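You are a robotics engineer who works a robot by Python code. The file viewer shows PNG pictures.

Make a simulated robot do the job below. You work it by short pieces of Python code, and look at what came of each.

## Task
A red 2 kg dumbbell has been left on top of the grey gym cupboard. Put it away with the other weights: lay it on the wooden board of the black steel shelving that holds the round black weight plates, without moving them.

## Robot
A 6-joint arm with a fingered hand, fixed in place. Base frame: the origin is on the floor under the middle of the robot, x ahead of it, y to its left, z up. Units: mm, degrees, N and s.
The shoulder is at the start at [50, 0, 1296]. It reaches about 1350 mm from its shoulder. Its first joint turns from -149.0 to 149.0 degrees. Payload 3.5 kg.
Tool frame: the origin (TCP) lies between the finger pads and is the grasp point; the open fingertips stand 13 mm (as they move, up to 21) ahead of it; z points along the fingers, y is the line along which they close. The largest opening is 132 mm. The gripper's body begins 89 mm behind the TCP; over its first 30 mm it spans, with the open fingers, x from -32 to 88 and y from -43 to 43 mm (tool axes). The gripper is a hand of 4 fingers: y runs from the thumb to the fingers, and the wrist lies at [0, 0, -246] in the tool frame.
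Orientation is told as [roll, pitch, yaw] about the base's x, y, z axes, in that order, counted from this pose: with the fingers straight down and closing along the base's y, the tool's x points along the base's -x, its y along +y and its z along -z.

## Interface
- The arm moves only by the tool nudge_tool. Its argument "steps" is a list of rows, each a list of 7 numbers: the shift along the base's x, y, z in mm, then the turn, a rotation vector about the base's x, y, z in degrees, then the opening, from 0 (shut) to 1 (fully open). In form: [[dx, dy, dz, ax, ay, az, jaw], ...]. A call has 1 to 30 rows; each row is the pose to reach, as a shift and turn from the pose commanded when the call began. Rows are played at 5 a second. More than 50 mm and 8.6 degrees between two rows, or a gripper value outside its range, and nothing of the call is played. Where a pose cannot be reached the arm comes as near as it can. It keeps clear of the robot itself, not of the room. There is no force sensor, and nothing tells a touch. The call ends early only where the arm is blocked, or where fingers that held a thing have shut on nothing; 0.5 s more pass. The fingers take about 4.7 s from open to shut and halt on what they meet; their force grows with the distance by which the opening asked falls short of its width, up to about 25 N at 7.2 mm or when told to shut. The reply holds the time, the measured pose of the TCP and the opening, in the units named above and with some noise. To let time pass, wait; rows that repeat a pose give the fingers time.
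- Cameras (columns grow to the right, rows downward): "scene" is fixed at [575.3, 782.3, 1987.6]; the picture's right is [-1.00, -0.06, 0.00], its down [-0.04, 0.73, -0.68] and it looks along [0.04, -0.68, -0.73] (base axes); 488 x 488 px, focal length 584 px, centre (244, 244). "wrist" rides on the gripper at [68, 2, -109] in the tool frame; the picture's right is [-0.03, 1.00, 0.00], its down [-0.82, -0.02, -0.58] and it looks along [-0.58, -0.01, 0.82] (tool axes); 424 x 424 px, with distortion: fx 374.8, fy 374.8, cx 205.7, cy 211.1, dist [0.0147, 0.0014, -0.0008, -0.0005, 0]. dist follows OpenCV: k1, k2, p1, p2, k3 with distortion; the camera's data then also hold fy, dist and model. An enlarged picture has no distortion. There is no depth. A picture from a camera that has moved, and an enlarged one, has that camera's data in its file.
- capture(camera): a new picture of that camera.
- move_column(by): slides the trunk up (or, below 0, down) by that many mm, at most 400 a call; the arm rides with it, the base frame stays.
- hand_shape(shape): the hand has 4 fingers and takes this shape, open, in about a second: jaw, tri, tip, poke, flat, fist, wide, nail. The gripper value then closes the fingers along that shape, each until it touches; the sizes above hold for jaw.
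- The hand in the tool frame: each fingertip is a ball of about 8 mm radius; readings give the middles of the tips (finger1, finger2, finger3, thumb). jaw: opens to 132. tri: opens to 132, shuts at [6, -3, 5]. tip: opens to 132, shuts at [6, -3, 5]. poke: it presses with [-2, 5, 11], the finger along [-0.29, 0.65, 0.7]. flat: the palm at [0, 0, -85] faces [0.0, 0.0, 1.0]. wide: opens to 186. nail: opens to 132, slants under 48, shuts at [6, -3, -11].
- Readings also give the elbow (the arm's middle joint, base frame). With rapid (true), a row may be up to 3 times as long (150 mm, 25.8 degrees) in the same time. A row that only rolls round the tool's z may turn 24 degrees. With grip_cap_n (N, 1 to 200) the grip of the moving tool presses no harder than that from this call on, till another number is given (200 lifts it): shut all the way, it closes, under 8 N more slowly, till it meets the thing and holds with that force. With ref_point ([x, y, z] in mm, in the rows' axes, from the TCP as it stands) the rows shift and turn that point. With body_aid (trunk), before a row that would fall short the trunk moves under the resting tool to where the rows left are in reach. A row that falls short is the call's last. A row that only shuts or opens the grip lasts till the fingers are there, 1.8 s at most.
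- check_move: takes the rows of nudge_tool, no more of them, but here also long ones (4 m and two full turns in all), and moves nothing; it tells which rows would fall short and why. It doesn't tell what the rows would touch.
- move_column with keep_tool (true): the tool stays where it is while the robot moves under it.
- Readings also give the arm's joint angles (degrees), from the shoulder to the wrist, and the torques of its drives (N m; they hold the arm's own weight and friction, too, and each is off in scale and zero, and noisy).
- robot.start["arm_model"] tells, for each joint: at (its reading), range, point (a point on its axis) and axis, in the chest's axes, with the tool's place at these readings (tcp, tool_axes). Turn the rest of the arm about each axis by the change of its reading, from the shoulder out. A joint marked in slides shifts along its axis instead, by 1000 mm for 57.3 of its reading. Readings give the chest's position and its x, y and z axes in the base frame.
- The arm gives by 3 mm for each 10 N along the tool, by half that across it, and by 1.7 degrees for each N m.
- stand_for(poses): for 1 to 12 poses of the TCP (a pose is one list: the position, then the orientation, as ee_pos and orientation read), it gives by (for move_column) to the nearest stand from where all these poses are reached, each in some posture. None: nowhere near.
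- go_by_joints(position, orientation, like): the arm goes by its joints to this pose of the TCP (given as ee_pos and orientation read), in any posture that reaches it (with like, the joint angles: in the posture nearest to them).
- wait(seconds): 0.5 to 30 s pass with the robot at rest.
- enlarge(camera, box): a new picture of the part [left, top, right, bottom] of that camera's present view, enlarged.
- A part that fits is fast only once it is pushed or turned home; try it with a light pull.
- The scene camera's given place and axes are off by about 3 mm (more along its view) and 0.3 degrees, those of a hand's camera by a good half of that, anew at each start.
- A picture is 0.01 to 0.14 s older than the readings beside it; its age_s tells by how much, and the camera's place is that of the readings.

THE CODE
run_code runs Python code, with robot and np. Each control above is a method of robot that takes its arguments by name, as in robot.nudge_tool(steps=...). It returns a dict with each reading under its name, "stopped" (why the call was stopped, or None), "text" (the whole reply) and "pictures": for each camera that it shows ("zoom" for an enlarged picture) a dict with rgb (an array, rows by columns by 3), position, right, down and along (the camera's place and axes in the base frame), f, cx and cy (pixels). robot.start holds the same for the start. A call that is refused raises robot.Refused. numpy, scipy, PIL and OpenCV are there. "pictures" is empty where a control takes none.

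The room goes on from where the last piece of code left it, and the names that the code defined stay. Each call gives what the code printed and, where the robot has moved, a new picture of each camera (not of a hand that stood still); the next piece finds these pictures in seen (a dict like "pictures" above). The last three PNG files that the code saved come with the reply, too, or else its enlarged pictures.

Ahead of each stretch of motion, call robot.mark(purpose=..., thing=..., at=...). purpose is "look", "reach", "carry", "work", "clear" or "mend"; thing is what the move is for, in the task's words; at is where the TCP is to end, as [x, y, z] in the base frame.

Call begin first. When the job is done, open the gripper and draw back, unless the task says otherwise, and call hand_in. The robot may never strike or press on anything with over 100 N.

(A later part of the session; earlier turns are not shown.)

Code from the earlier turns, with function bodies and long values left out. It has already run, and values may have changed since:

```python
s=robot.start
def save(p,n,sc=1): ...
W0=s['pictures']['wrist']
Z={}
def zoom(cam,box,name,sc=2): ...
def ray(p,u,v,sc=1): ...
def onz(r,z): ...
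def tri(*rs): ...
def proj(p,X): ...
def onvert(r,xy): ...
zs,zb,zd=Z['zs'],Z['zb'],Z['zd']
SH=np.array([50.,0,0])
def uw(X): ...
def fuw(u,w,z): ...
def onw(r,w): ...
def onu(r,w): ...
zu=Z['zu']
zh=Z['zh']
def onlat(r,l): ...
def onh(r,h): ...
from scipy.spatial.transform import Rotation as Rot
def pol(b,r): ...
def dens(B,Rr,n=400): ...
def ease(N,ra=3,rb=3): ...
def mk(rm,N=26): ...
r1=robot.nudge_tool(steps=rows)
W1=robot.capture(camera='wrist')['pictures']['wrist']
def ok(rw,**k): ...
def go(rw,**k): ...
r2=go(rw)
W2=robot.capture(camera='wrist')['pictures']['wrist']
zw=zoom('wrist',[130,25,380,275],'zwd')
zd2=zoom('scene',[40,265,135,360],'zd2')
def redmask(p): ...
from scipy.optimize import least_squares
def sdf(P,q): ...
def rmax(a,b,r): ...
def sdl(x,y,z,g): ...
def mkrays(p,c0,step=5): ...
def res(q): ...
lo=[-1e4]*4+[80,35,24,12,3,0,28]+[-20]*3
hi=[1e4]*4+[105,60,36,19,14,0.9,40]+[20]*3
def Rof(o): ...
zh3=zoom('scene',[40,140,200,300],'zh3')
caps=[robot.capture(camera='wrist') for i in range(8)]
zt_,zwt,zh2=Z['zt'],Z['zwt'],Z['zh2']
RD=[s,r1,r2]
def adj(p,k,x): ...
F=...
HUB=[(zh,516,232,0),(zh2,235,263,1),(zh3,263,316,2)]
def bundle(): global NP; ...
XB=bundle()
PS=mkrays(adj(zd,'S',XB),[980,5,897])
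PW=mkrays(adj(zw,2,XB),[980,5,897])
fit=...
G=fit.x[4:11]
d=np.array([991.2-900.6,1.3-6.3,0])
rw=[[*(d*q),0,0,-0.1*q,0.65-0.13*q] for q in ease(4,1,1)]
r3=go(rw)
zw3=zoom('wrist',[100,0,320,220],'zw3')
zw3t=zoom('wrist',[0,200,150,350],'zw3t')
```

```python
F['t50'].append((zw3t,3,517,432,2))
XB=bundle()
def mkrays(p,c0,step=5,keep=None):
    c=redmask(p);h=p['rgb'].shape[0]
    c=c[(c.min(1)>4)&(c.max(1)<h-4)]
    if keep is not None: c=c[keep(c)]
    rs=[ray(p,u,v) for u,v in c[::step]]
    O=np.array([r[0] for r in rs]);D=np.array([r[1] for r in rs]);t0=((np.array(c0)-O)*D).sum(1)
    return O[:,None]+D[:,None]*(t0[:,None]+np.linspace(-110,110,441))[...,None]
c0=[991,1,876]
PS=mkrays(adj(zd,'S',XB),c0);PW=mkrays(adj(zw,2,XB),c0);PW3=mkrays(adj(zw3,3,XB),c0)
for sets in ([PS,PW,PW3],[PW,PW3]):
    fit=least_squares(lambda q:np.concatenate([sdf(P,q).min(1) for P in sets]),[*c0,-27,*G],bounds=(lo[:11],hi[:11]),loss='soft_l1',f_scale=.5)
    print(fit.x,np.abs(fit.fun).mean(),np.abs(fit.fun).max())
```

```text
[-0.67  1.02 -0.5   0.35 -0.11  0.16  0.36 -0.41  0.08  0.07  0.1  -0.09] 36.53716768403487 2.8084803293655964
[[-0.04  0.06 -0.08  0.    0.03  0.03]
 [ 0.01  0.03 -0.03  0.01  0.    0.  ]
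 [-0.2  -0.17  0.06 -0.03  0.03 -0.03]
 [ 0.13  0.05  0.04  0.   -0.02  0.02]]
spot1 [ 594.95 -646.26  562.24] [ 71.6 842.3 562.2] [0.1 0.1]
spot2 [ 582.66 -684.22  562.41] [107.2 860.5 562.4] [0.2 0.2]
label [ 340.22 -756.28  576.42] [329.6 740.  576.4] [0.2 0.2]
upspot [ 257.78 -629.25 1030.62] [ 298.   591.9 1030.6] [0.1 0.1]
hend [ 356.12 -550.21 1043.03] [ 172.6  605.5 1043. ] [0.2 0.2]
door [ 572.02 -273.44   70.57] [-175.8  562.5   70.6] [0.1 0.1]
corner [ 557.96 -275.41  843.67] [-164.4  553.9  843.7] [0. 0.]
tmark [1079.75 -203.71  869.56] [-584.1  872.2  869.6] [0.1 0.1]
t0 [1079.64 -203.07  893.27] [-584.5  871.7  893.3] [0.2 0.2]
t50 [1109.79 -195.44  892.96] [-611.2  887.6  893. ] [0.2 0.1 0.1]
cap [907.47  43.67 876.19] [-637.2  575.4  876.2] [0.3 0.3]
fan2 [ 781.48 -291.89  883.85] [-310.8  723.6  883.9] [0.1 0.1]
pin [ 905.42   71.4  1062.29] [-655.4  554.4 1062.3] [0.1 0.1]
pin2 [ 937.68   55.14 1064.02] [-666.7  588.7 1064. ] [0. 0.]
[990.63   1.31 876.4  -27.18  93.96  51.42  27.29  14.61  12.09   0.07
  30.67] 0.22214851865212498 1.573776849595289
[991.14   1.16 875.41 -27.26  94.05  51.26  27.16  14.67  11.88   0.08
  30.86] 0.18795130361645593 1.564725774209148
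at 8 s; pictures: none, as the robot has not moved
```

```python
robot.mark(purpose='reach',thing='red dumbbell',at=[991,1,869])
r4=robot.move_column(by=-180);print(r4['text']);RD.append(r4)
zw4=zoom('wrist',[40,60,384,404],'zw4')
zoom('scene',[30,230,160,360],'zs4')
```

```text
t: 10.3
ee_pos: [990.9, -0.4, 870.2]
orientation: [-0.2, 0.1, -27.2]
width: 68.7
shape: jaw
fingertips: [[18.6, 42.4, 3.9], [-18.3, 42.4, 5.2], [-17.9, -42.3, 5.3], [17.8, -42.6, 4.7]]
joint angles: [0.0, 0.0, 13.4, 13.0, -0.2, -90.2, -62.8]
joint torques: [0.09, 0.04, -0.11, -0.1, 0.01, -0.03, -0.02]
elbow: [891.5, -1.3, 1114.9]
trunk travel left (down, up): [-781.0, 189.0]
chest position: [-0.7, -0.3, 1115.7]
chest axes: [[1.0, 0.0, 0.0001], [0.0, 1.0, 0.0], [-0.0001, 0.0, 1.0]]
zw4 (424, 424, 3) {'position': array([930.4,  32.3, 980.8]), 'right': array([ 0.48,  0.88, -0.  ]), 'down': array([ 0.72, -0.39,  0.58]), 'along': array([ 0.5 , -0.28, -0.82]), 'f': 463.3, 'cx': 204.0, 'cy': 186.0, 'age_s': 0.029}
zs4 (488, 488, 3) {'position': array([ 575.3,  782.3, 1987.6]), 'right': array([-1.  , -0.06,  0.  ]), 'down': array([-0.04,  0.73, -0.68]), 'along': array([ 0.04, -0.68, -0.73]), 'f': 2194.1, 'cx': 803.3, 'cy': 52.6, 'age_s': 0.077}
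at 10 s; pictures: scene, wrist, zw4.png, zs4.png
```

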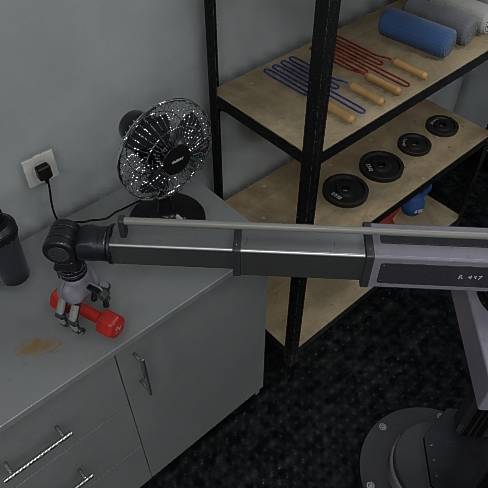

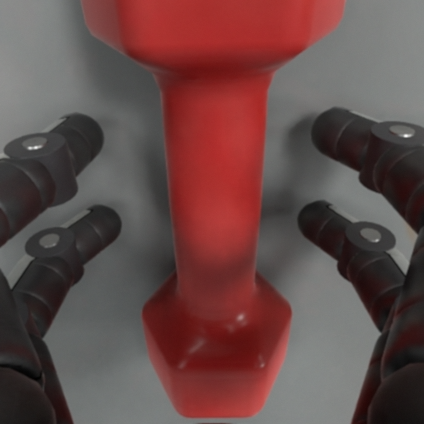

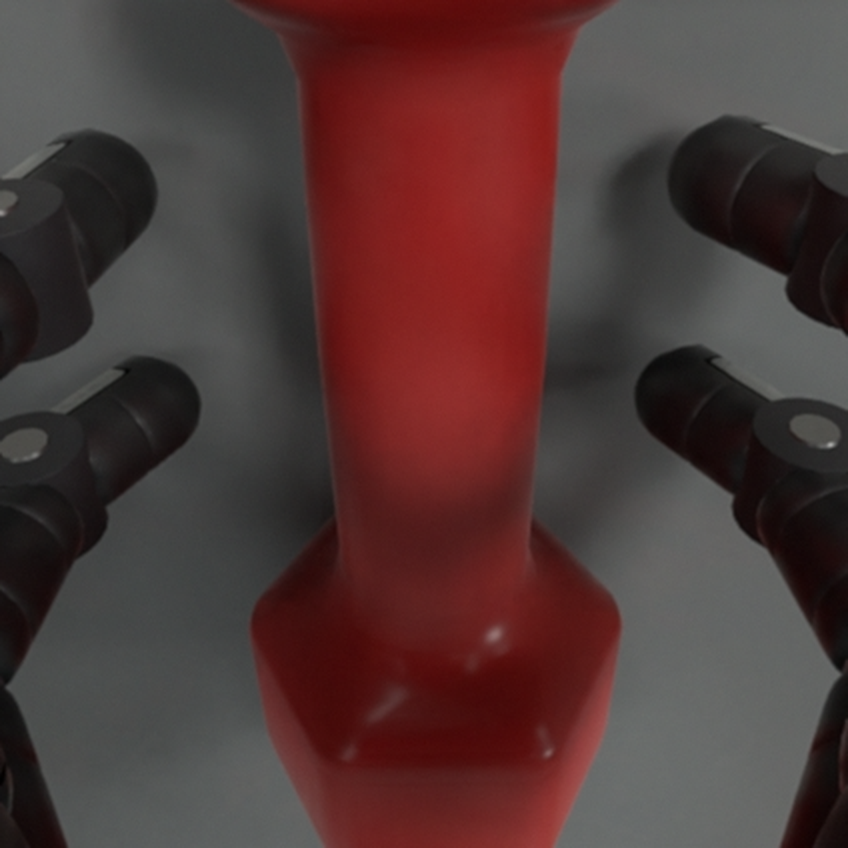

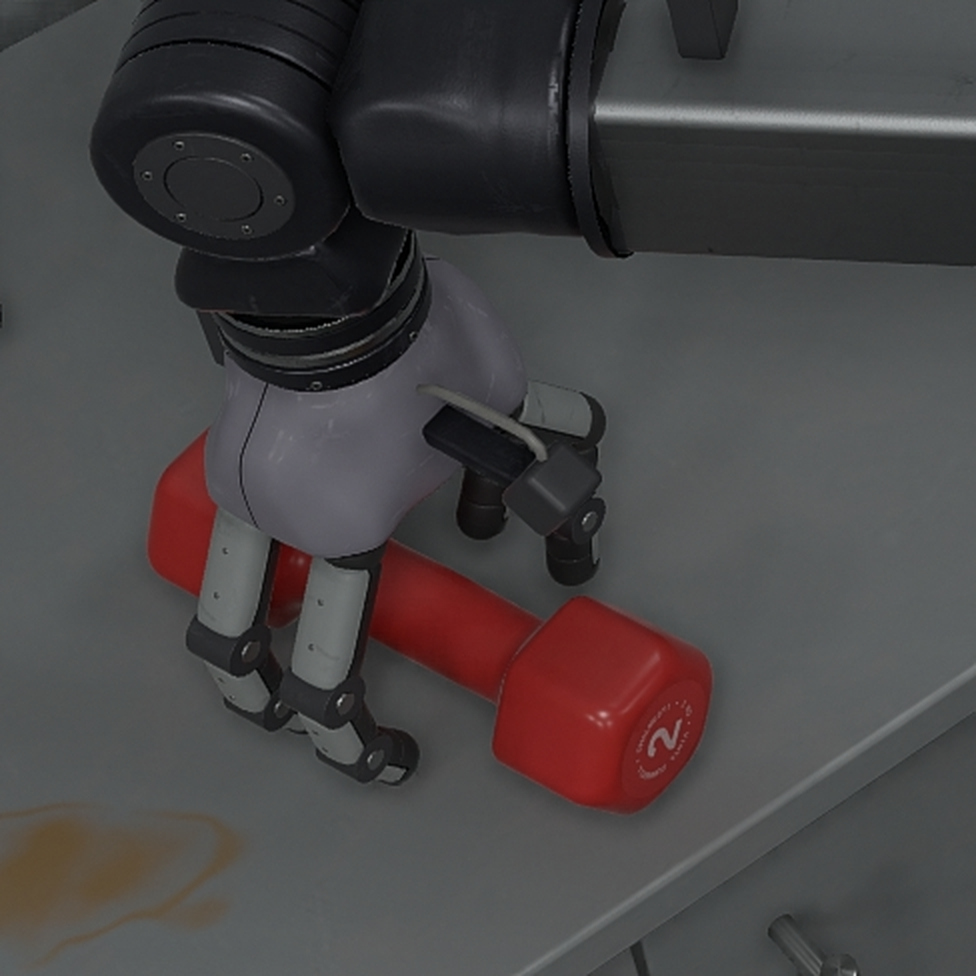

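```python
def fitdb(sets,c0,yaw):
    f=least_squares(lambda q:np.concatenate([sdf(P,[*q,*G]).min(1) for P in sets]),[*c0,yaw],loss='cauchy',f_scale=.5)
    return f.x,np.median(np.abs(f.fun))
print(fitdb([mkrays(adj(zw4,4,XB),c0)],c0,-27))
robot.mark(purpose='reach',thing='red dumbbell',at=[991,1,869])
r5=go([[0.5,1.5,0,0,0,0,0.45],[0.5,1.5,0,0,0,0,0],[0.5,1.5,0,0,0,0,0]]);RD.append(r5)
zw5=zoom('wrist',[40,60,384,404],'zw5')
zoom('scene',[30,230,160,360],'zs5')
print(fitdb([mkrays(adj(zw5,5,XB),c0)],c0,-27))
```

```text
(array([991.69,   1.52, 877.86, -27.23]), np.float64(0.1827130506590988))
t: 13.1
ee_pos: [992.9, 1.7, 867.7]
orientation: [-0.3, 0.2, -27.2]
width: 15.8
shape: jaw
fingertips: [[18.3, 14.7, 4.4], [-17.9, 13.8, 3.7], [-18.2, -10.9, 2.6], [18.2, -11.5, 4.2]]
joint angles: [-0.1, 0.0, 13.4, 13.1, -0.1, -90.2, -62.7]
joint torques: [-0.27, 0.06, 0.23, 0.19, -0.07, -0.08, 0.03]
elbow: [890.2, 2.1, 1117.3]
joints allow a turn about the tool's z of: [230.0, -110.0]
trunk travel left (down, up): [-781.0, 189.0]
chest position: [1.6, 0.5, 1116.3]
chest axes: [[1.0, 0.0, -0.0017], [0.0, 1.0, 0.0], [0.0017, 0.0, 1.0]]
zw5 (424, 424, 3) {'position': array([933.3,  33.9, 978.3]), 'right': array([ 0.48,  0.88, -0.  ]), 'down': array([ 0.72, -0.39,  0.57]), 'along': array([ 0.5 , -0.28, -0.82]), 'f': 463.3, 'cx': 204.0, 'cy': 186.0, 'age_s': 0.024}
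zs5 (488, 488, 3) {'position': array([ 575.3,  782.3, 1987.6]), 'right': array([-1.  , -0.06,  0.  ]), 'down': array([-0.04,  0.73, -0.68]), 'along': array([ 0.04, -0.68, -0.73]), 'f': 2194.1, 'cx': 803.3, 'cy': 52.6, 'age_s': 0.037}
(array([995.46,   2.76, 877.87, -28.03]), np.float64(0.3000441948403454))
at 13 s; pictures: scene, wrist, zw5.png, zs5.png
```

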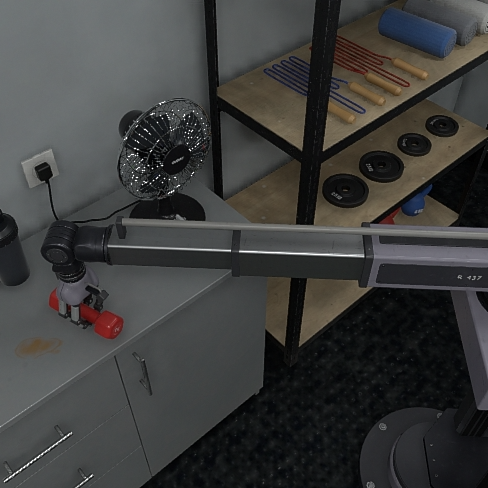

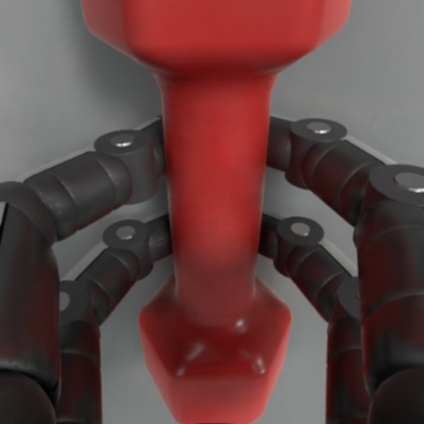

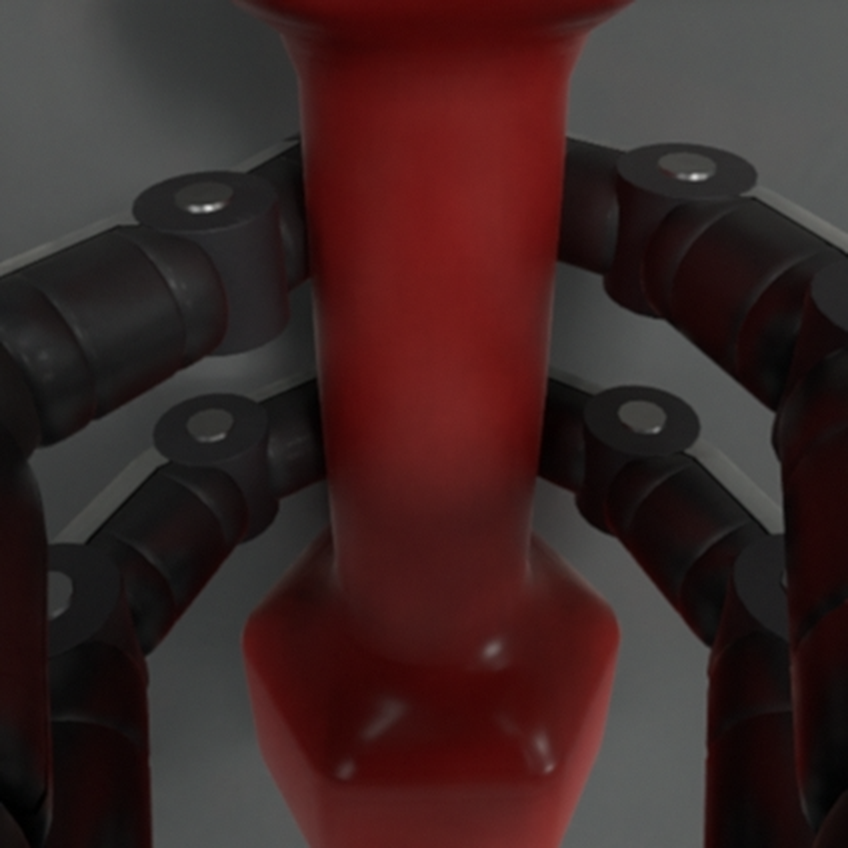

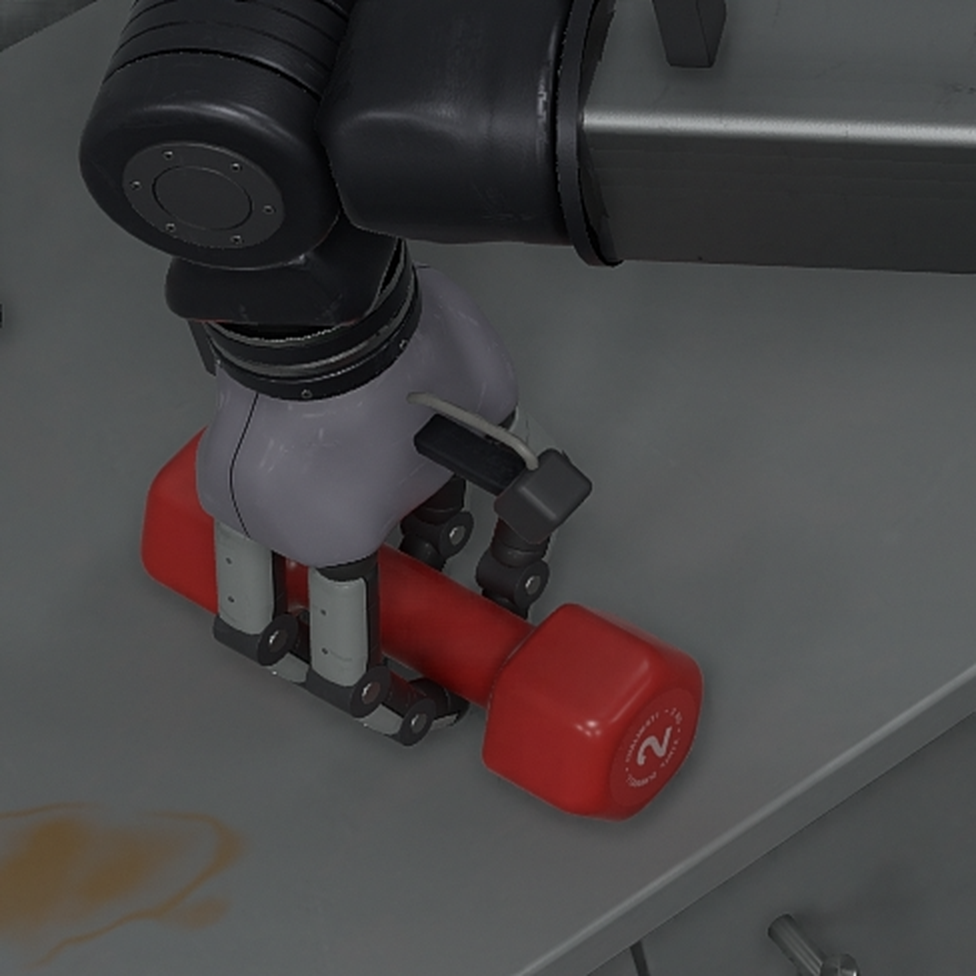

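```python
robot.mark(purpose='carry',thing='red dumbbell',at=[float(x) for x in fuw(175,715,580)])
r6=robot.move_column(by=60);print(r6['text']);RD.append(r6)
zw6=zoom('wrist',[40,60,384,404],'zw6')
zoom('scene',[20,215,150,345],'zs6')
zsh=zoom('scene',[270,90,488,308],'zsh')
print(fitdb([mkrays(adj(zw6,6,XB),[993,1,935])],[993,1,935],-27))
```

```text
t: 14.6
ee_pos: [990.9, 1.6, 934.3]
orientation: [-0.3, 0.2, -27.2]
width: 6.0
shape: jaw
fingertips: [[17.5, 4.8, 2.5], [-18.1, 6.4, 3.2], [-18.4, -3.3, 3.0], [19.1, -5.3, 2.1]]
joint angles: [-0.1, 0.0, 13.4, 13.0, -0.2, -90.2, -62.7]
joint torques: [0.2, 0.06, 0.13, -0.01, 0.1, -0.01, -0.04]
elbow: [892.8, 0.7, 1184.3]
trunk travel left (down, up): [-841.0, 129.0]
chest position: [1.2, -0.5, 1181.9]
chest axes: [[1.0, 0.0, -0.0015], [0.0, 1.0, 0.0], [0.0015, 0.0, 1.0]]
zw6 (424, 424, 3) {'position': array([ 932. ,   35.2, 1043.6]), 'right': array([ 0.48,  0.88, -0.01]), 'down': array([ 0.72, -0.39,  0.58]), 'along': array([ 0.5 , -0.28, -0.82]), 'f': 463.3, 'cx': 204.0, 'cy': 186.0, 'age_s': 0.019}
zs6 (488, 488, 3) {'position': array([ 575.3,  782.3, 1987.6]), 'right': array([-1.  , -0.06,  0.  ]), 'down': array([-0.04,  0.73, -0.68]), 'along': array([ 0.04, -0.68, -0.73]), 'f': 2194.1, 'cx': 840.9, 'cy': 108.9, 'age_s': 0.066}
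zsh (488, 488, 3) {'position': array([ 575.3,  782.3, 1987.6]), 'right': array([-1.  , -0.06,  0.  ]), 'down': array([-0.04,  0.73, -0.68]), 'along': array([ 0.04, -0.68, -0.73]), 'f': 1308.4, 'cx': -58.2, 'cy': 344.7, 'age_s': 0.066}
(array([995.32,   2.58, 951.21, -31.6 ]), np.float64(0.5469010720432399))
at 15 s; pictures: scene, wrist, zw6.png, zs6.png, zsh.png
```

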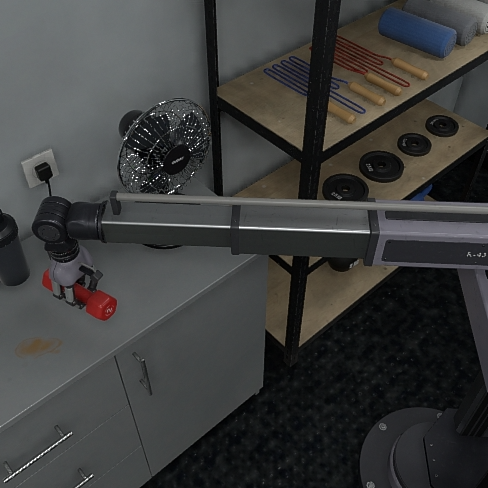

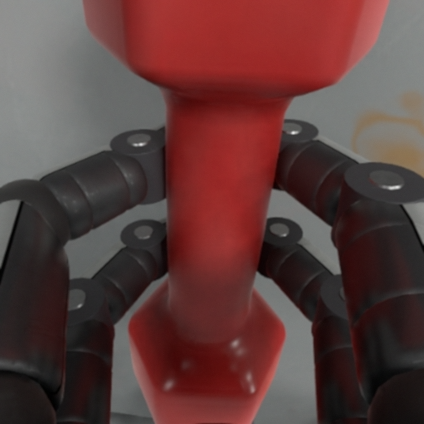

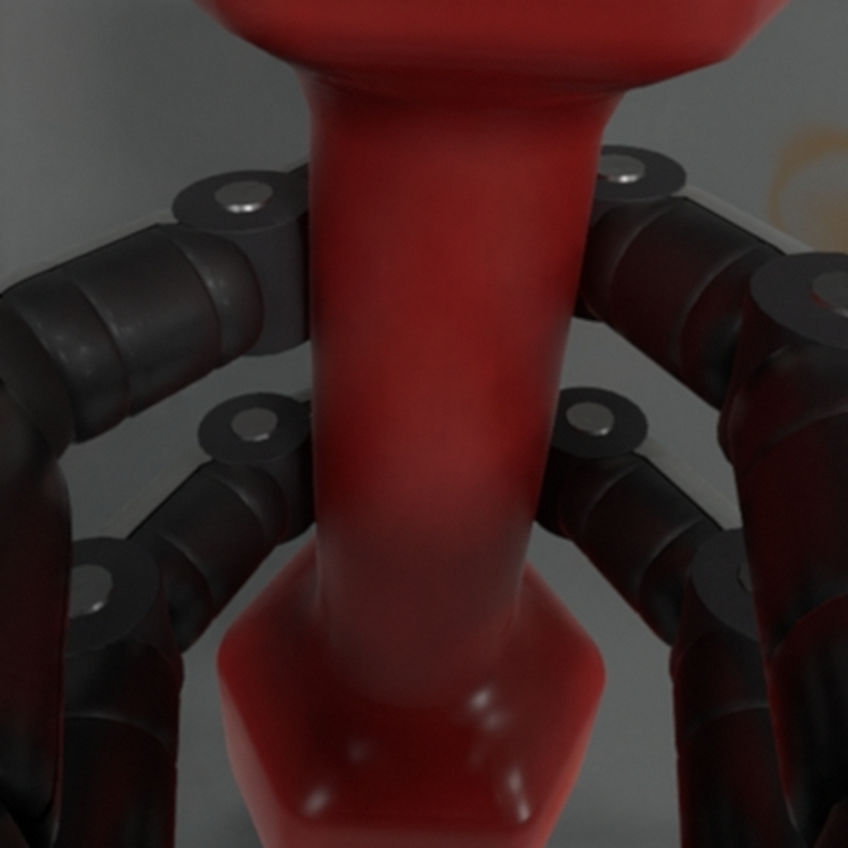

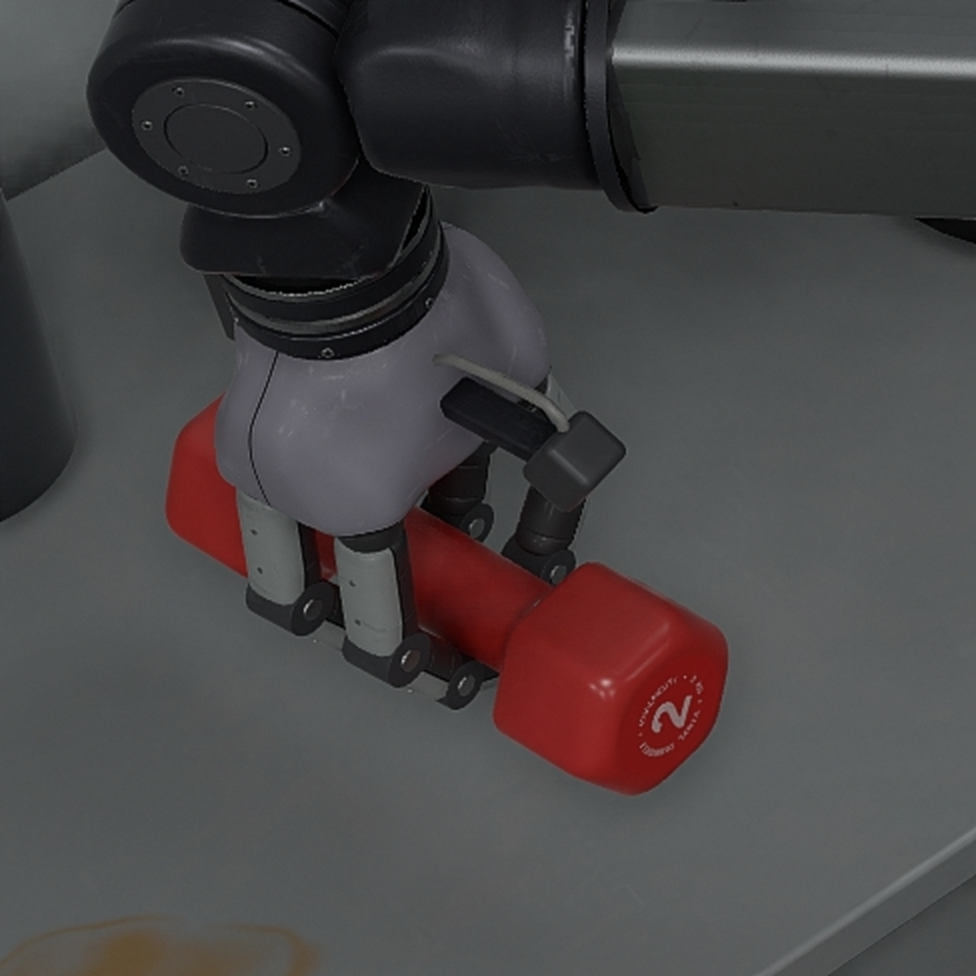

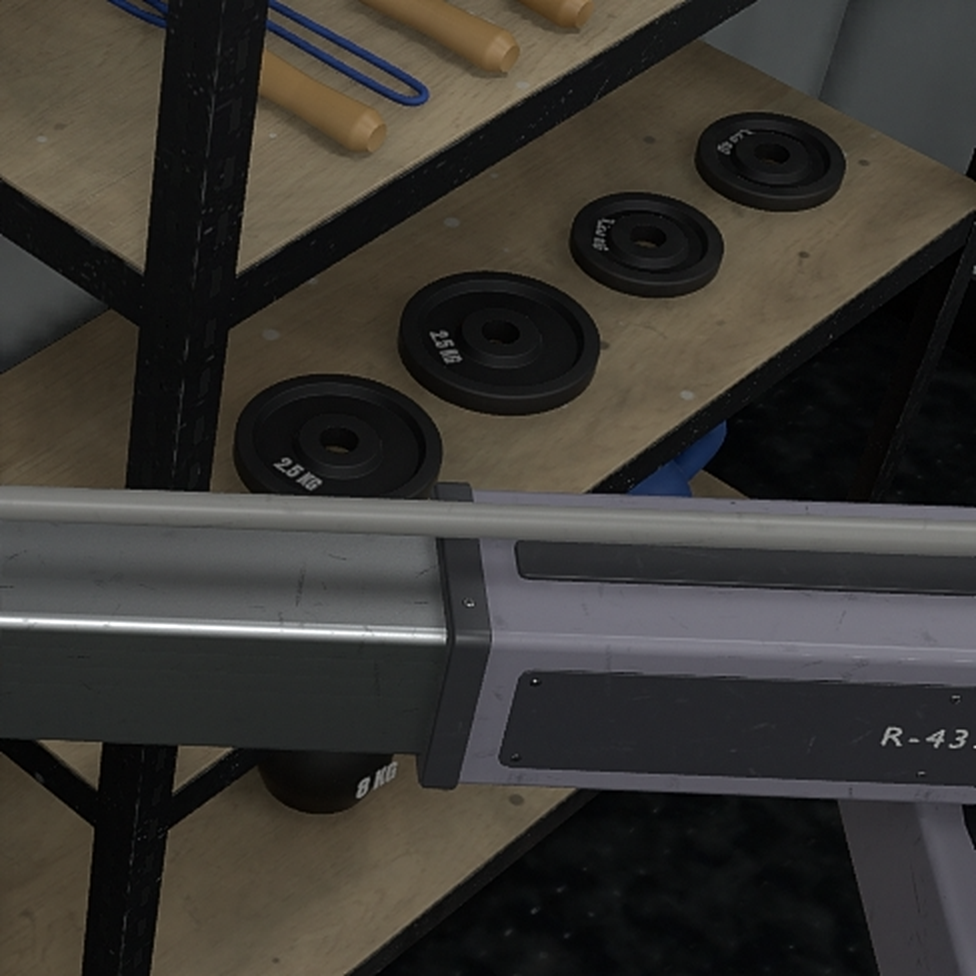

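```python
HUB+=[(Z['zs4'],213,188,4),(Z['zs5'],203,197,5),(Z['zs6'],216,138,6)]
XB=bundle()
A=lambda p,k='S':adj(p,k,XB)
print('post foot',[uw(onz(ray(A(zb),u,v,2),0)) for u,v in[(490,679),(441,636),(539,636)]])
for zB in (562,566,570):
    print(zB,'front',[uw(onz(ray(A(zs),u,v,2),zB)) for u,v in[(480,838),(976,474)]],[uw(onz(ray(A(W0,0),u,v,2.5),zB)) for u,v in[(295,0),(700,395)]])
print('beam',[uw(onw(ray(A(zu),u,v,2),578)) for u,v in[(622,706),(612,757),(965,505),(965,553)]])
print('w up edge',[uw(onz(ray(A(W0,0),u,v,2.5),1031)) for u,v in[(105,602),(890,1058)]])
print('post',[uw(onw(ray(A(zs),u,v,2),577)) for u,v in[(524,10),(579,10),(455,690),(497,690)]])
print('plate',uw(tri(ray(A(zs),706,354,2),ray(A(W0,0),133,217,2.5))[0]),[uw(onz(ray(A(zs),u,v,2),585)) for u,v in[(564,355),(846,365)]])
def sdf6(P,q):
    R_=Rot.from_euler('ZYX',q[3:6],degrees=True).as_matrix();l=np.abs((P-q[:3])@R_)
    return sdl(l[...,0],l[...,1],l[...,2],G)
def fit6(sets,q0):
    f=least_squares(lambda q:np.concatenate([sdf6(P,q).min(1) for P in sets]),np.array(q0,float),loss='cauchy',f_scale=.4)
    return f.x,np.median(np.abs(f.fun))
c6=[995,2,951]
q6,e=fit6([mkrays(A(zw6,6),c6),mkrays(A(Z['zs6']),c6,2,keep=lambda c:c[:,0]>285)],[*c6,-31,0.1,0.1]);print(q6,e)
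print('in tool',Rof(r6['orientation']).T@(q6[:3]-r6['ee_pos']))
print(robot.check_move(steps=[[0,0,0,0,0,0,0]])['text'])
```

```text
[-1.09  1.46 -0.32  0.34 -0.15  0.16  0.12 -0.23  0.04  0.07  0.07 -0.09] 36.52694581322897 4.161024686644335
[[-0.04  0.07 -0.09  0.    0.03  0.03]
 [-0.    0.03 -0.04  0.01  0.01  0.  ]
 [-0.17 -0.18  0.06 -0.03  0.03 -0.03]
 [ 0.15  0.05  0.06 -0.   -0.03  0.02]
 [ 0.    0.    0.    0.    0.    0.  ]
 [ 0.    0.    0.    0.    0.    0.  ]
 [ 0.    0.    0.    0.    0.    0.  ]]
spot1 [ 595.53 -646.14  562.47] [ 71.1 842.6 562.5] [0.1 0.1]
spot2 [ 583.24 -684.1   562.64] [106.7 860.8 562.6] [0.2 0.2]
label [ 340.77 -756.17  576.52] [329.1 740.3 576.5] [0.2 0.2]
upspot [ 258.06 -629.05 1030.73] [ 297.7  591.9 1030.7] [0.1 0.1]
hend [ 356.38 -550.03 1043.18] [ 172.3  605.6 1043.2] [0.2 0.2]
door [ 572.88 -273.33   70.71] [-176.5  563.    70.7] [0.1 0.1]
corner [ 558.35 -275.52  843.54] [-164.6  554.3  843.5] [0. 0.]
tmark [1080.45 -204.04  869.44] [-584.4  872.9  869.4] [0.1 0.1]
t0 [1080.31 -203.38  893.19] [-584.7  872.3  893.2] [0.2 0.2]
t50 [1110.45 -195.71  892.92] [-611.5  888.2  892.9] [0.2 0.1 0.2]
cap [907.96  43.63 876.15] [-637.5  575.8  876.2] [0.3 0.3]
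fan2 [ 781.91 -291.96  883.93] [-311.1  724.   883.9] [0.1 0.1]
pin [ 905.79   71.4  1062.35] [-655.6  554.6 1062.3] [0.1 0.1]
pin2 [ 938.07   55.15 1064.09] [-667.   589.  1064.1] [0. 0.]
post foot [array([-15. , 579.9,   0. ]), array([-16.2, 617.5,   0. ]), array([ 24.7, 581.1,   0. ])]
562 front [array([ 26.9, 583.1, 562. ]), array([436.4, 584.3, 562. ])] [array([375.1, 581.9, 562. ]), array([ 23.2, 583.8, 562. ])]
566 front [array([ 24.2, 580.9, 566. ]), array([432.6, 582.1, 566. ])] [array([374.8, 581.1, 566. ]), array([ 25.2, 582.9, 566. ])]
570 front [array([ 21.5, 578.8, 570. ]), array([428.8, 580. , 570. ])] [array([374.5, 580.2, 570. ]), array([ 27.3, 582. , 570. ])]
beam [array([  25. ,  578. , 1031.1]), array([ 21.7, 578. , 996.3]), array([ 331.1,  578. , 1023.4]), array([343.5, 578. , 982.4])]
w up edge [array([ 309.7,  580. , 1031. ]), array([  68.1,  577.1, 1031. ])]
post [array([ -16.5,  577. , 1116.5]), array([  18.2,  577. , 1099.3]), array([-13.5, 577. , 710.5]), array([ 18.6, 577. , 687.3])]
plate [376.4 739.8 584.9] [array([314.1, 795.8, 585. ]), array([430.2, 680.4, 585. ])]
[992.63   4.49 952.87 -31.15   3.29   1.18] 0.24552405116910236
in tool [ -0.15   3.27 -18.59]
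every row is in reach
fingertips at the last pose, as now bent (base frame): [[977.0, 13.0, 927.0], [1009.0, -2.0, 927.0], [1005.0, -11.0, 927.0], [971.0, 4.0, 928.0]]
at 15 s; pictures: scene, wrist
```

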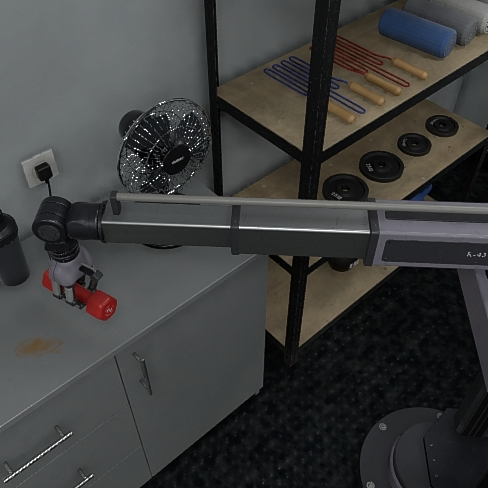

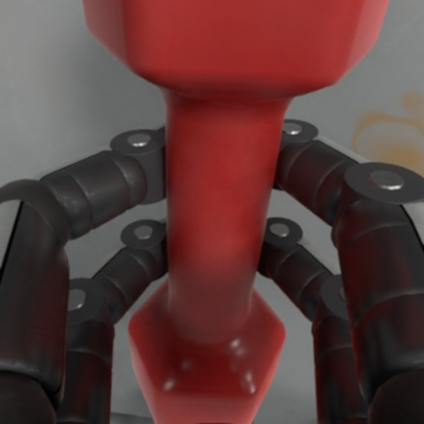

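```python
cur=np.array([990.6,1.2,930])
b0=np.degrees(np.arctan2(cur[1],cur[0]-50));rr0=np.hypot(cur[1],cur[0]-50)
b,r,xy=dens([b0,-3.5,-12,-28,-45,-57,-65.8],[rr0,760,600,503,489,491,494])
sl=np.r_[0,np.cumsum(np.linalg.norm(np.diff(xy,axis=0),axis=1))];print(sl[-1])
ss=ease(30,4,4)*sl[-1]
yw=np.r_[ease(19,3,3),np.ones(11)]*(-131+27.2)
base=np.array([[np.interp(q,sl,xy[:,0])-cur[0],np.interp(q,sl,xy[:,1])-cur[1],0,0,0,y,0] for q,y in zip(ss,yw)])
def rectd(P,u0,u1,w0,w1): return np.hypot(np.maximum(0,np.maximum(u0-P[:,0],P[:,0]-u1)),np.maximum(0,np.maximum(w0-P[:,1],P[:,1]-w1))).min()
for rw in base:
    c=cur+rw[:3];a_=np.radians(-31+rw[5]);ax=np.array([np.cos(a_),np.sin(a_),0]);ay=np.array([-ax[1],ax[0],0])
    pts=np.array([uw(c+ax*i+ay*j) for i in np.linspace(-96,96,25) for j in(-35,35)]+[uw(c+ax*i+ay*j) for i in(-30,0,30) for j in(-52,52)])
    print(uw(c)[:2],round(rw[5]),'post',round(rectd(pts,-16,1100,577,620)),'fan',round(rectd(pts,-490,-160,685,900)))
for dz in np.arange(-4,7.1,0.5):
    rw=base.copy();rw[:,2]=dz;o,t=ok(rw);print(dz,o,t[:70] if not o else '')
```

```text
884.751777686398
[-660.   660.9] -2 post 587 fan 120
[-648.3  654.1] -5 post 576 fan 109
[-630.7  643.7] -10 post 561 fan 91
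[-607.4  629.6] -16 post 539 fan 70
[-578.3  611.9] -23 post 507 fan 39
[-549.2  594.2] -29 post 475 fan 7
[-519.7  577.3] -36 post 437 fan 27
[-489.   562.7] -42 post 397 fan 21
[-457.9  549. ] -49 post 358 fan 37
[-426.5  535.7] -55 post 321 fan 54
[-394.9  523.2] -62 post 285 fan 71
[-362.7  512.1] -68 post 251 fan 88
[-329.8  503.7] -75 post 220 fan 104
[-296.3  497.7] -81 post 193 fan 118
[-262.8  491.4] -88 post 166 fan 133
[-229.3  485.5] -94 post 131 fan 143
[-195.6  480.9] -99 post 102 fan 150
[-161.6  479.8] -102 post 78 fan 153
[-127.8  483.3] -104 post 60 fan 150
[-93.9 486.3] -104 post 55 fan 151
[-59.9 488. ] -104 post 40 fan 161
[-25.9 488.8] -104 post 36 fan 166
[  8.1 489. ] -104 post 36 fan 177
[ 42.1 487.6] -104 post 37 fan 194
[ 76.  484.4] -104 post 40 fan 217
[109.6 478.8] -104 post 46 fan 244
[136.2 473. ] -104 post 52 fan 267
[155.9 467.8] -104 post 57 fan 286
[168.9 463.9] -104 post 61 fan 298
[175.4 461.8] -104 post 63 fan 305
-4.0 False would fall short: row 1, 2, 3, 4, 5, 6, 7, 8, 9, 10, 11, 12, 13, 20, 2
-3.5 False would fall short: row 1, 2, 3, 4, 5, 6, 7, 8, 9, 10, 11, 12, 13, 20, 2
-3.0 False would fall short: row 1, 2, 3, 4, 5, 6, 7, 8, 9, 10, 11, 12 (row 1: th
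-2.5 False would fall short: row 3, 4, 5, 6, 7, 8, 9, 10, 11 (row 3: the arm can'
-2.0 False would fall short: row 5, 6, 7, 9 (row 5: the arm can't take that pose 
-1.5 True 
-1.0 True 
-0.5 True 
0.0 True 
0.5 False would fall short: row 16, 25, 26 (row 16: the arm can't take that pose
1.0 False would fall short: row 16, 17, 18, 19, 21, 25, 26, 27 (row 16: the arm 
1.5 False would fall short: row 14, 15, 16, 17, 18, 19, 21, 23, 24, 25, 26, 27 (
2.0 False would fall short: row 13, 14, 15, 16, 17, 18, 19, 20, 21, 22, 23, 24, 
2.5 False would fall short: row 1, 2, 12, 13, 14, 15, 16, 17, 18, 19, 20, 21, 22
3.0 False would fall short: row 1, 2, 3, 4, 8, 10, 11, 12, 13, 14, 15, 16, 17, 1
3.5 False would fall short: row 1, 2, 3, 4, 7, 8, 9, 10, 11, 12, 13, 14, 15, 16,
4.0 False would fall short: row 1, 2, 3, 4, 5, 6, 7, 8, 9, 10, 11, 12, 13, 14, 1
4.5 False would fall short: row 1, 2, 3, 4, 5, 6, 7, 8, 9, 10, 11, 12, 13, 14, 1
5.0 False would fall short: row 1, 2, 3, 4, 5, 6, 7, 8, 9, 10, 11, 12, 13, 14, 1
5.5 False would fall short: row 1, 2, 3, 4, 5, 6, 7, 8, 9, 10, 11, 12, 13, 14, 1
6.0 False would fall short: row 1, 2, 3, 4, 5, 6, 7, 8, 9, 10, 11, 12, 13, 14, 1
6.5 False would fall short: row 1, 2, 3, 4, 5, 6, 7, 8, 9, 10, 11, 12, 13, 14, 1
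7.0 False would fall short: row 1, 2, 3, 4, 5, 6, 7, 8, 9, 10, 11, 12, 13, 14, 1
at 15 s; pictures: scene, wrist
```

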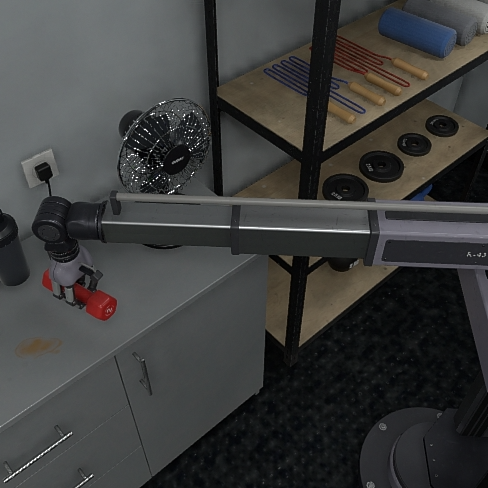

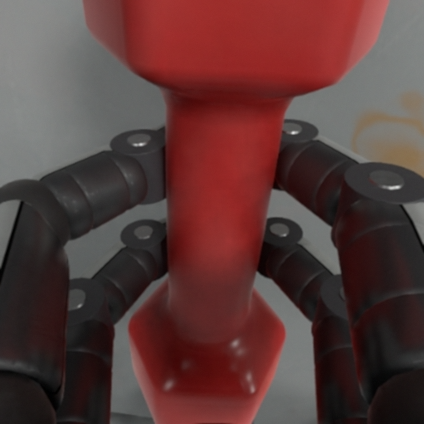

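```python
b,r,xy=dens([b0,-1.0,-8,-25,-45,-57,-65.8],[rr0,760,600,503,489,491,494],2000)
sl=np.r_[0,np.cumsum(np.linalg.norm(np.diff(xy,axis=0),axis=1))]
ss=ease(30,4,4)*sl[-1]
base=np.array([[np.interp(q,sl,xy[:,0])-cur[0],np.interp(q,sl,xy[:,1])-cur[1],-0.7,0,0,y,0] for q,y in zip(ss,yw)])
m=[]
for rw in base:
    c=cur+rw[:3];a_=np.radians(-31+rw[5]);ax=np.array([np.cos(a_),np.sin(a_),0]);ay=np.array([-ax[1],ax[0],0])
    pts=np.array([uw(c+ax*i+ay*j) for i in np.linspace(-96,96,25) for j in(-35,35)]+[uw(c+ax*i+ay*j) for i in(-30,0,30) for j in(-52,52)])
    m.append([rectd(pts,-16,1100,577,620),rectd(pts,-490,-160,685,900)])
m=np.min(m,0);o,t=ok(base);print(m,t)
if o and m.min()>30:
    robot.mark(purpose='carry',thing='red dumbbell',at=[float(x) for x in fuw(162,685,572)])
    r7=go(base);RD.append(r7);print(uw(r7['ee_pos']))
    W7=robot.capture(camera='wrist')['pictures']['wrist'];save(W7,'w7.png',2.5)
    zoom('scene',[290,40,488,238],'zs7')
```

```text
[35.9  30.66] every row is in reach
fingertips at the last pose, as now bent (base frame): [[268.0, -441.0, 926.0], [245.0, -469.0, 926.0], [238.0, -462.0, 926.0], [261.0, -433.0, 927.0]]
t: 21.3
ee_pos: [252.8, -451.0, 935.3]
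orientation: [0.0, 0.0, -130.8]
width: 6.2
shape: jaw
fingertips: [[17.5, 4.8, 2.5], [-18.1, 6.4, 3.2], [-17.4, -4.2, 2.4], [19.6, -4.4, 2.2]]
joint angles: [65.9, 0.0, 0.6, 0.3, 0.1, -90.1, -25.0]
joint torques: [-0.37, 0.05, -0.31, -0.28, 0.03, 0.0, 0.02]
elbow: [212.3, -358.7, 1180.0]
joints allow a turn about the tool's z of: [190.0, -140.0]
trunk travel left (down, up): [-841.0, 129.0]
chest position: [0.9, -1.0, 1182.2]
chest axes: [[1.0, 0.0, -0.0004], [0.0, 1.0, 0.0008], [0.0004, -0.0008, 1.0]]
[175.5 462.3 935.3]
zs7 (488, 488, 3) {'position': array([ 575.3,  782.3, 1987.6]), 'right': array([-1.  , -0.06,  0.  ]), 'down': array([-0.04,  0.73, -0.68]), 'along': array([ 0.04, -0.68, -0.73]), 'f': 1440.6, 'cx': -113.4, 'cy': 502.8, 'age_s': 0.078}
at 21 s; pictures: scene, wrist, w7.png, zs7.png
```

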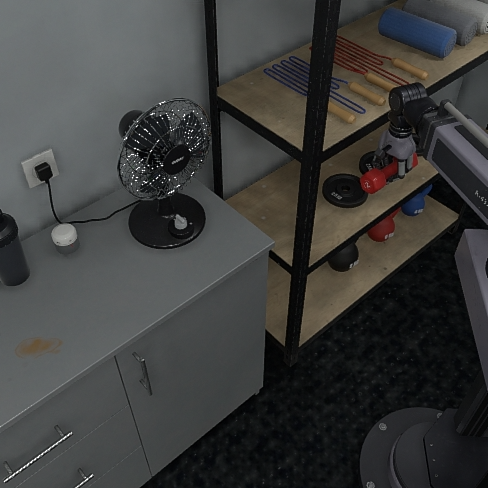

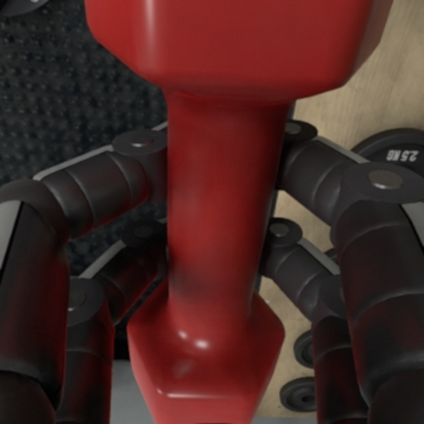

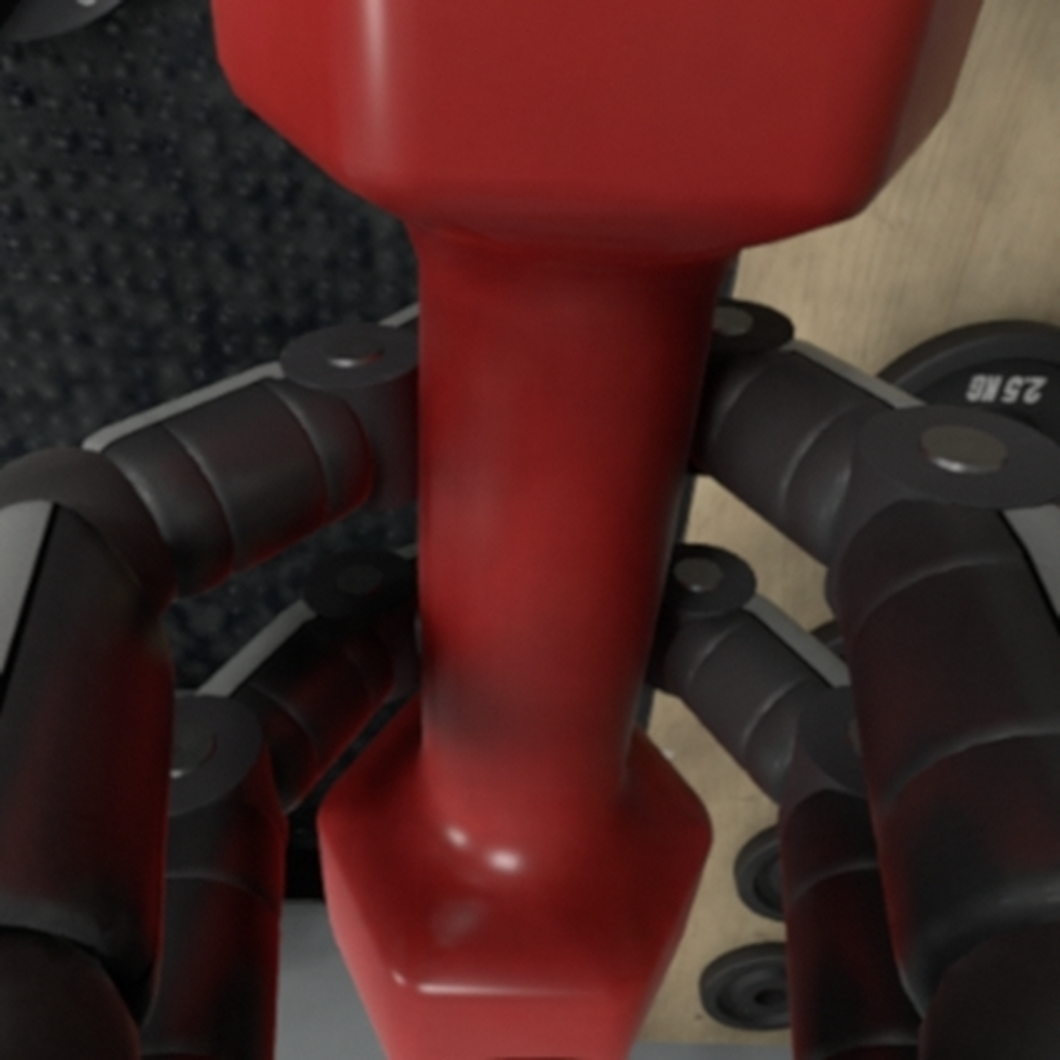

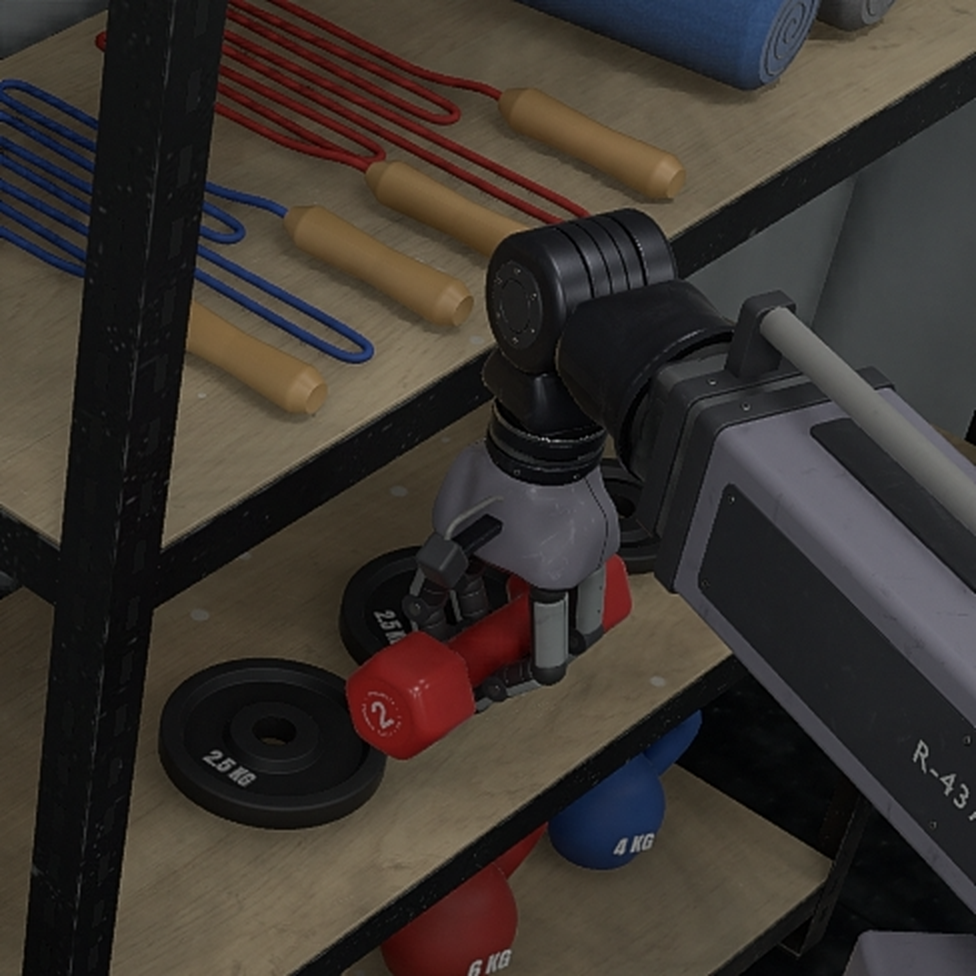

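```python
F['label'].append((W7,7,1007,388,2.5));HUB.append((Z['zs7'],516,305,7))
F['hole4']=[(zsh,'S',771,153,2),(W7,7,770,998,2.5)]
XB=bundle()
for p,k,u,v in((zh3,2,705,36),(zh2,1,688,92),(Z['zs7'],7,768,298)):
    j=np.radians(RD[k]['joint angles'][0]);n=np.array([np.sin(j),np.cos(j),0]);o,d=ray(A(p),u,v,2);X=o+d*(-(o-SH)@n)/(d@n)
    print('holder over tcp',X[2]-RD[k]['ee_pos'][2],np.linalg.norm((X-RD[k]['ee_pos'])[:2]))
robot.mark(purpose='carry',thing='red dumbbell',at=[float(x) for x in fuw(162,685,578)])
r8=robot.move_column(by=-325);print(r8['text']);RD.append(r8)
W8=robot.capture(camera='wrist')['pictures']['wrist'];save(W8,'w8.png',2.5)
zoom('scene',[290,100,488,298],'zs8')
```

```text
[-1.54  1.32 -0.31  0.35 -0.17  0.17  0.3  -0.24 -0.01  0.06 -0.   -0.21] 36.513115156402606 4.8541655802100765
[[-0.05  0.1  -0.14  0.    0.02  0.02]
 [-0.06  0.05 -0.05  0.01  0.01  0.  ]
 [-0.11 -0.21  0.12 -0.03  0.02 -0.03]
 [ 0.11  0.03  0.04 -0.   -0.02  0.01]
 [-0.    0.   -0.    0.   -0.    0.  ]
 [-0.    0.   -0.    0.   -0.   -0.  ]
 [ 0.    0.    0.   -0.    0.    0.  ]
 [-0.01 -0.02  0.03 -0.03  0.02  0.03]]
spot1 [ 595.98 -644.97  563.45] [ 70.  842.1 563.5] [0.1 0.1]
spot2 [ 583.72 -682.9   563.63] [105.5 860.3 563.6] [0.2 0.2]
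label [ 341.52 -755.37  577.14] [328.  740.3 577.1] [0.  0.2 0.1]
upspot [ 258.37 -628.84 1030.63] [ 297.3  592.  1030.6] [0.1 0.1]
hend [ 356.68 -549.53 1043.29] [ 171.7  605.4 1043.3] [0.2 0.2]
door [ 573.41 -272.35   72.04] [-177.5  562.7   72. ] [0. 0.]
corner [ 558.68 -275.54  843.41] [-164.9  554.5  843.4] [0.1 0.1]
tmark [1079.69 -202.03  871.78] [-585.2  871.   871.8] [0.1 0.1]
t0 [1079.6  -201.47  895.31] [-585.6  870.5  895.3] [0.2 0.2]
t50 [1109.83 -194.02  894.82] [-612.2  886.6  894.8] [0.2 0.1 0.1]
cap [908.19  43.71 876.25] [-637.7  575.9  876.3] [0.3 0.3]
fan2 [ 782.03 -291.3   884.53] [-311.6  723.6  884.5] [0.1 0.1]
pin [ 905.81   71.55 1062.52] [-655.7  554.6 1062.5] [0.2 0.2]
pin2 [ 938.08   55.34 1064.34] [-667.1  588.8 1064.3] [0. 0.]
hole4 [ -100.51 -1196.69   581.79] [952.6 739.8 581.8] [0.5 0.5]
holder over tcp 323.2480165293932 129.7106253650031
holder over tcp 319.7336758281026 129.32706062929608
holder over tcp 320.24569248605826 126.58742898824086
t: 25.9
ee_pos: [253.0, -451.7, 609.1]
orientation: [0.0, 0.0, -130.8]
width: 6.2
shape: jaw
fingertips: [[17.5, 4.8, 2.5], [-18.1, 6.4, 3.2], [-17.4, -4.2, 2.4], [19.6, -4.4, 2.2]]
joint angles: [65.8, 0.0, 0.6, 0.3, 0.1, -90.1, -25.0]
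joint torques: [0.12, 0.03, -0.18, -0.19, 0.07, 0.01, -0.02]
elbow: [209.6, -359.5, 857.4]
trunk travel left (down, up): [-516.0, 454.0]
chest position: [0.7, 0.4, 857.0]
chest axes: [[1.0, 0.0, -0.0005], [0.0, 1.0, 0.0008], [0.0005, -0.0008, 1.0]]
zs8 (488, 488, 3) {'position': array([ 575.3,  782.3, 1987.6]), 'right': array([-1.  , -0.06,  0.  ]), 'down': array([-0.04,  0.73, -0.68]), 'along': array([ 0.04, -0.68, -0.73]), 'f': 1440.6, 'cx': -113.4, 'cy': 354.9, 'age_s': 0.052}
at 26 s; pictures: scene, wrist, w8.png, zs8.png
```

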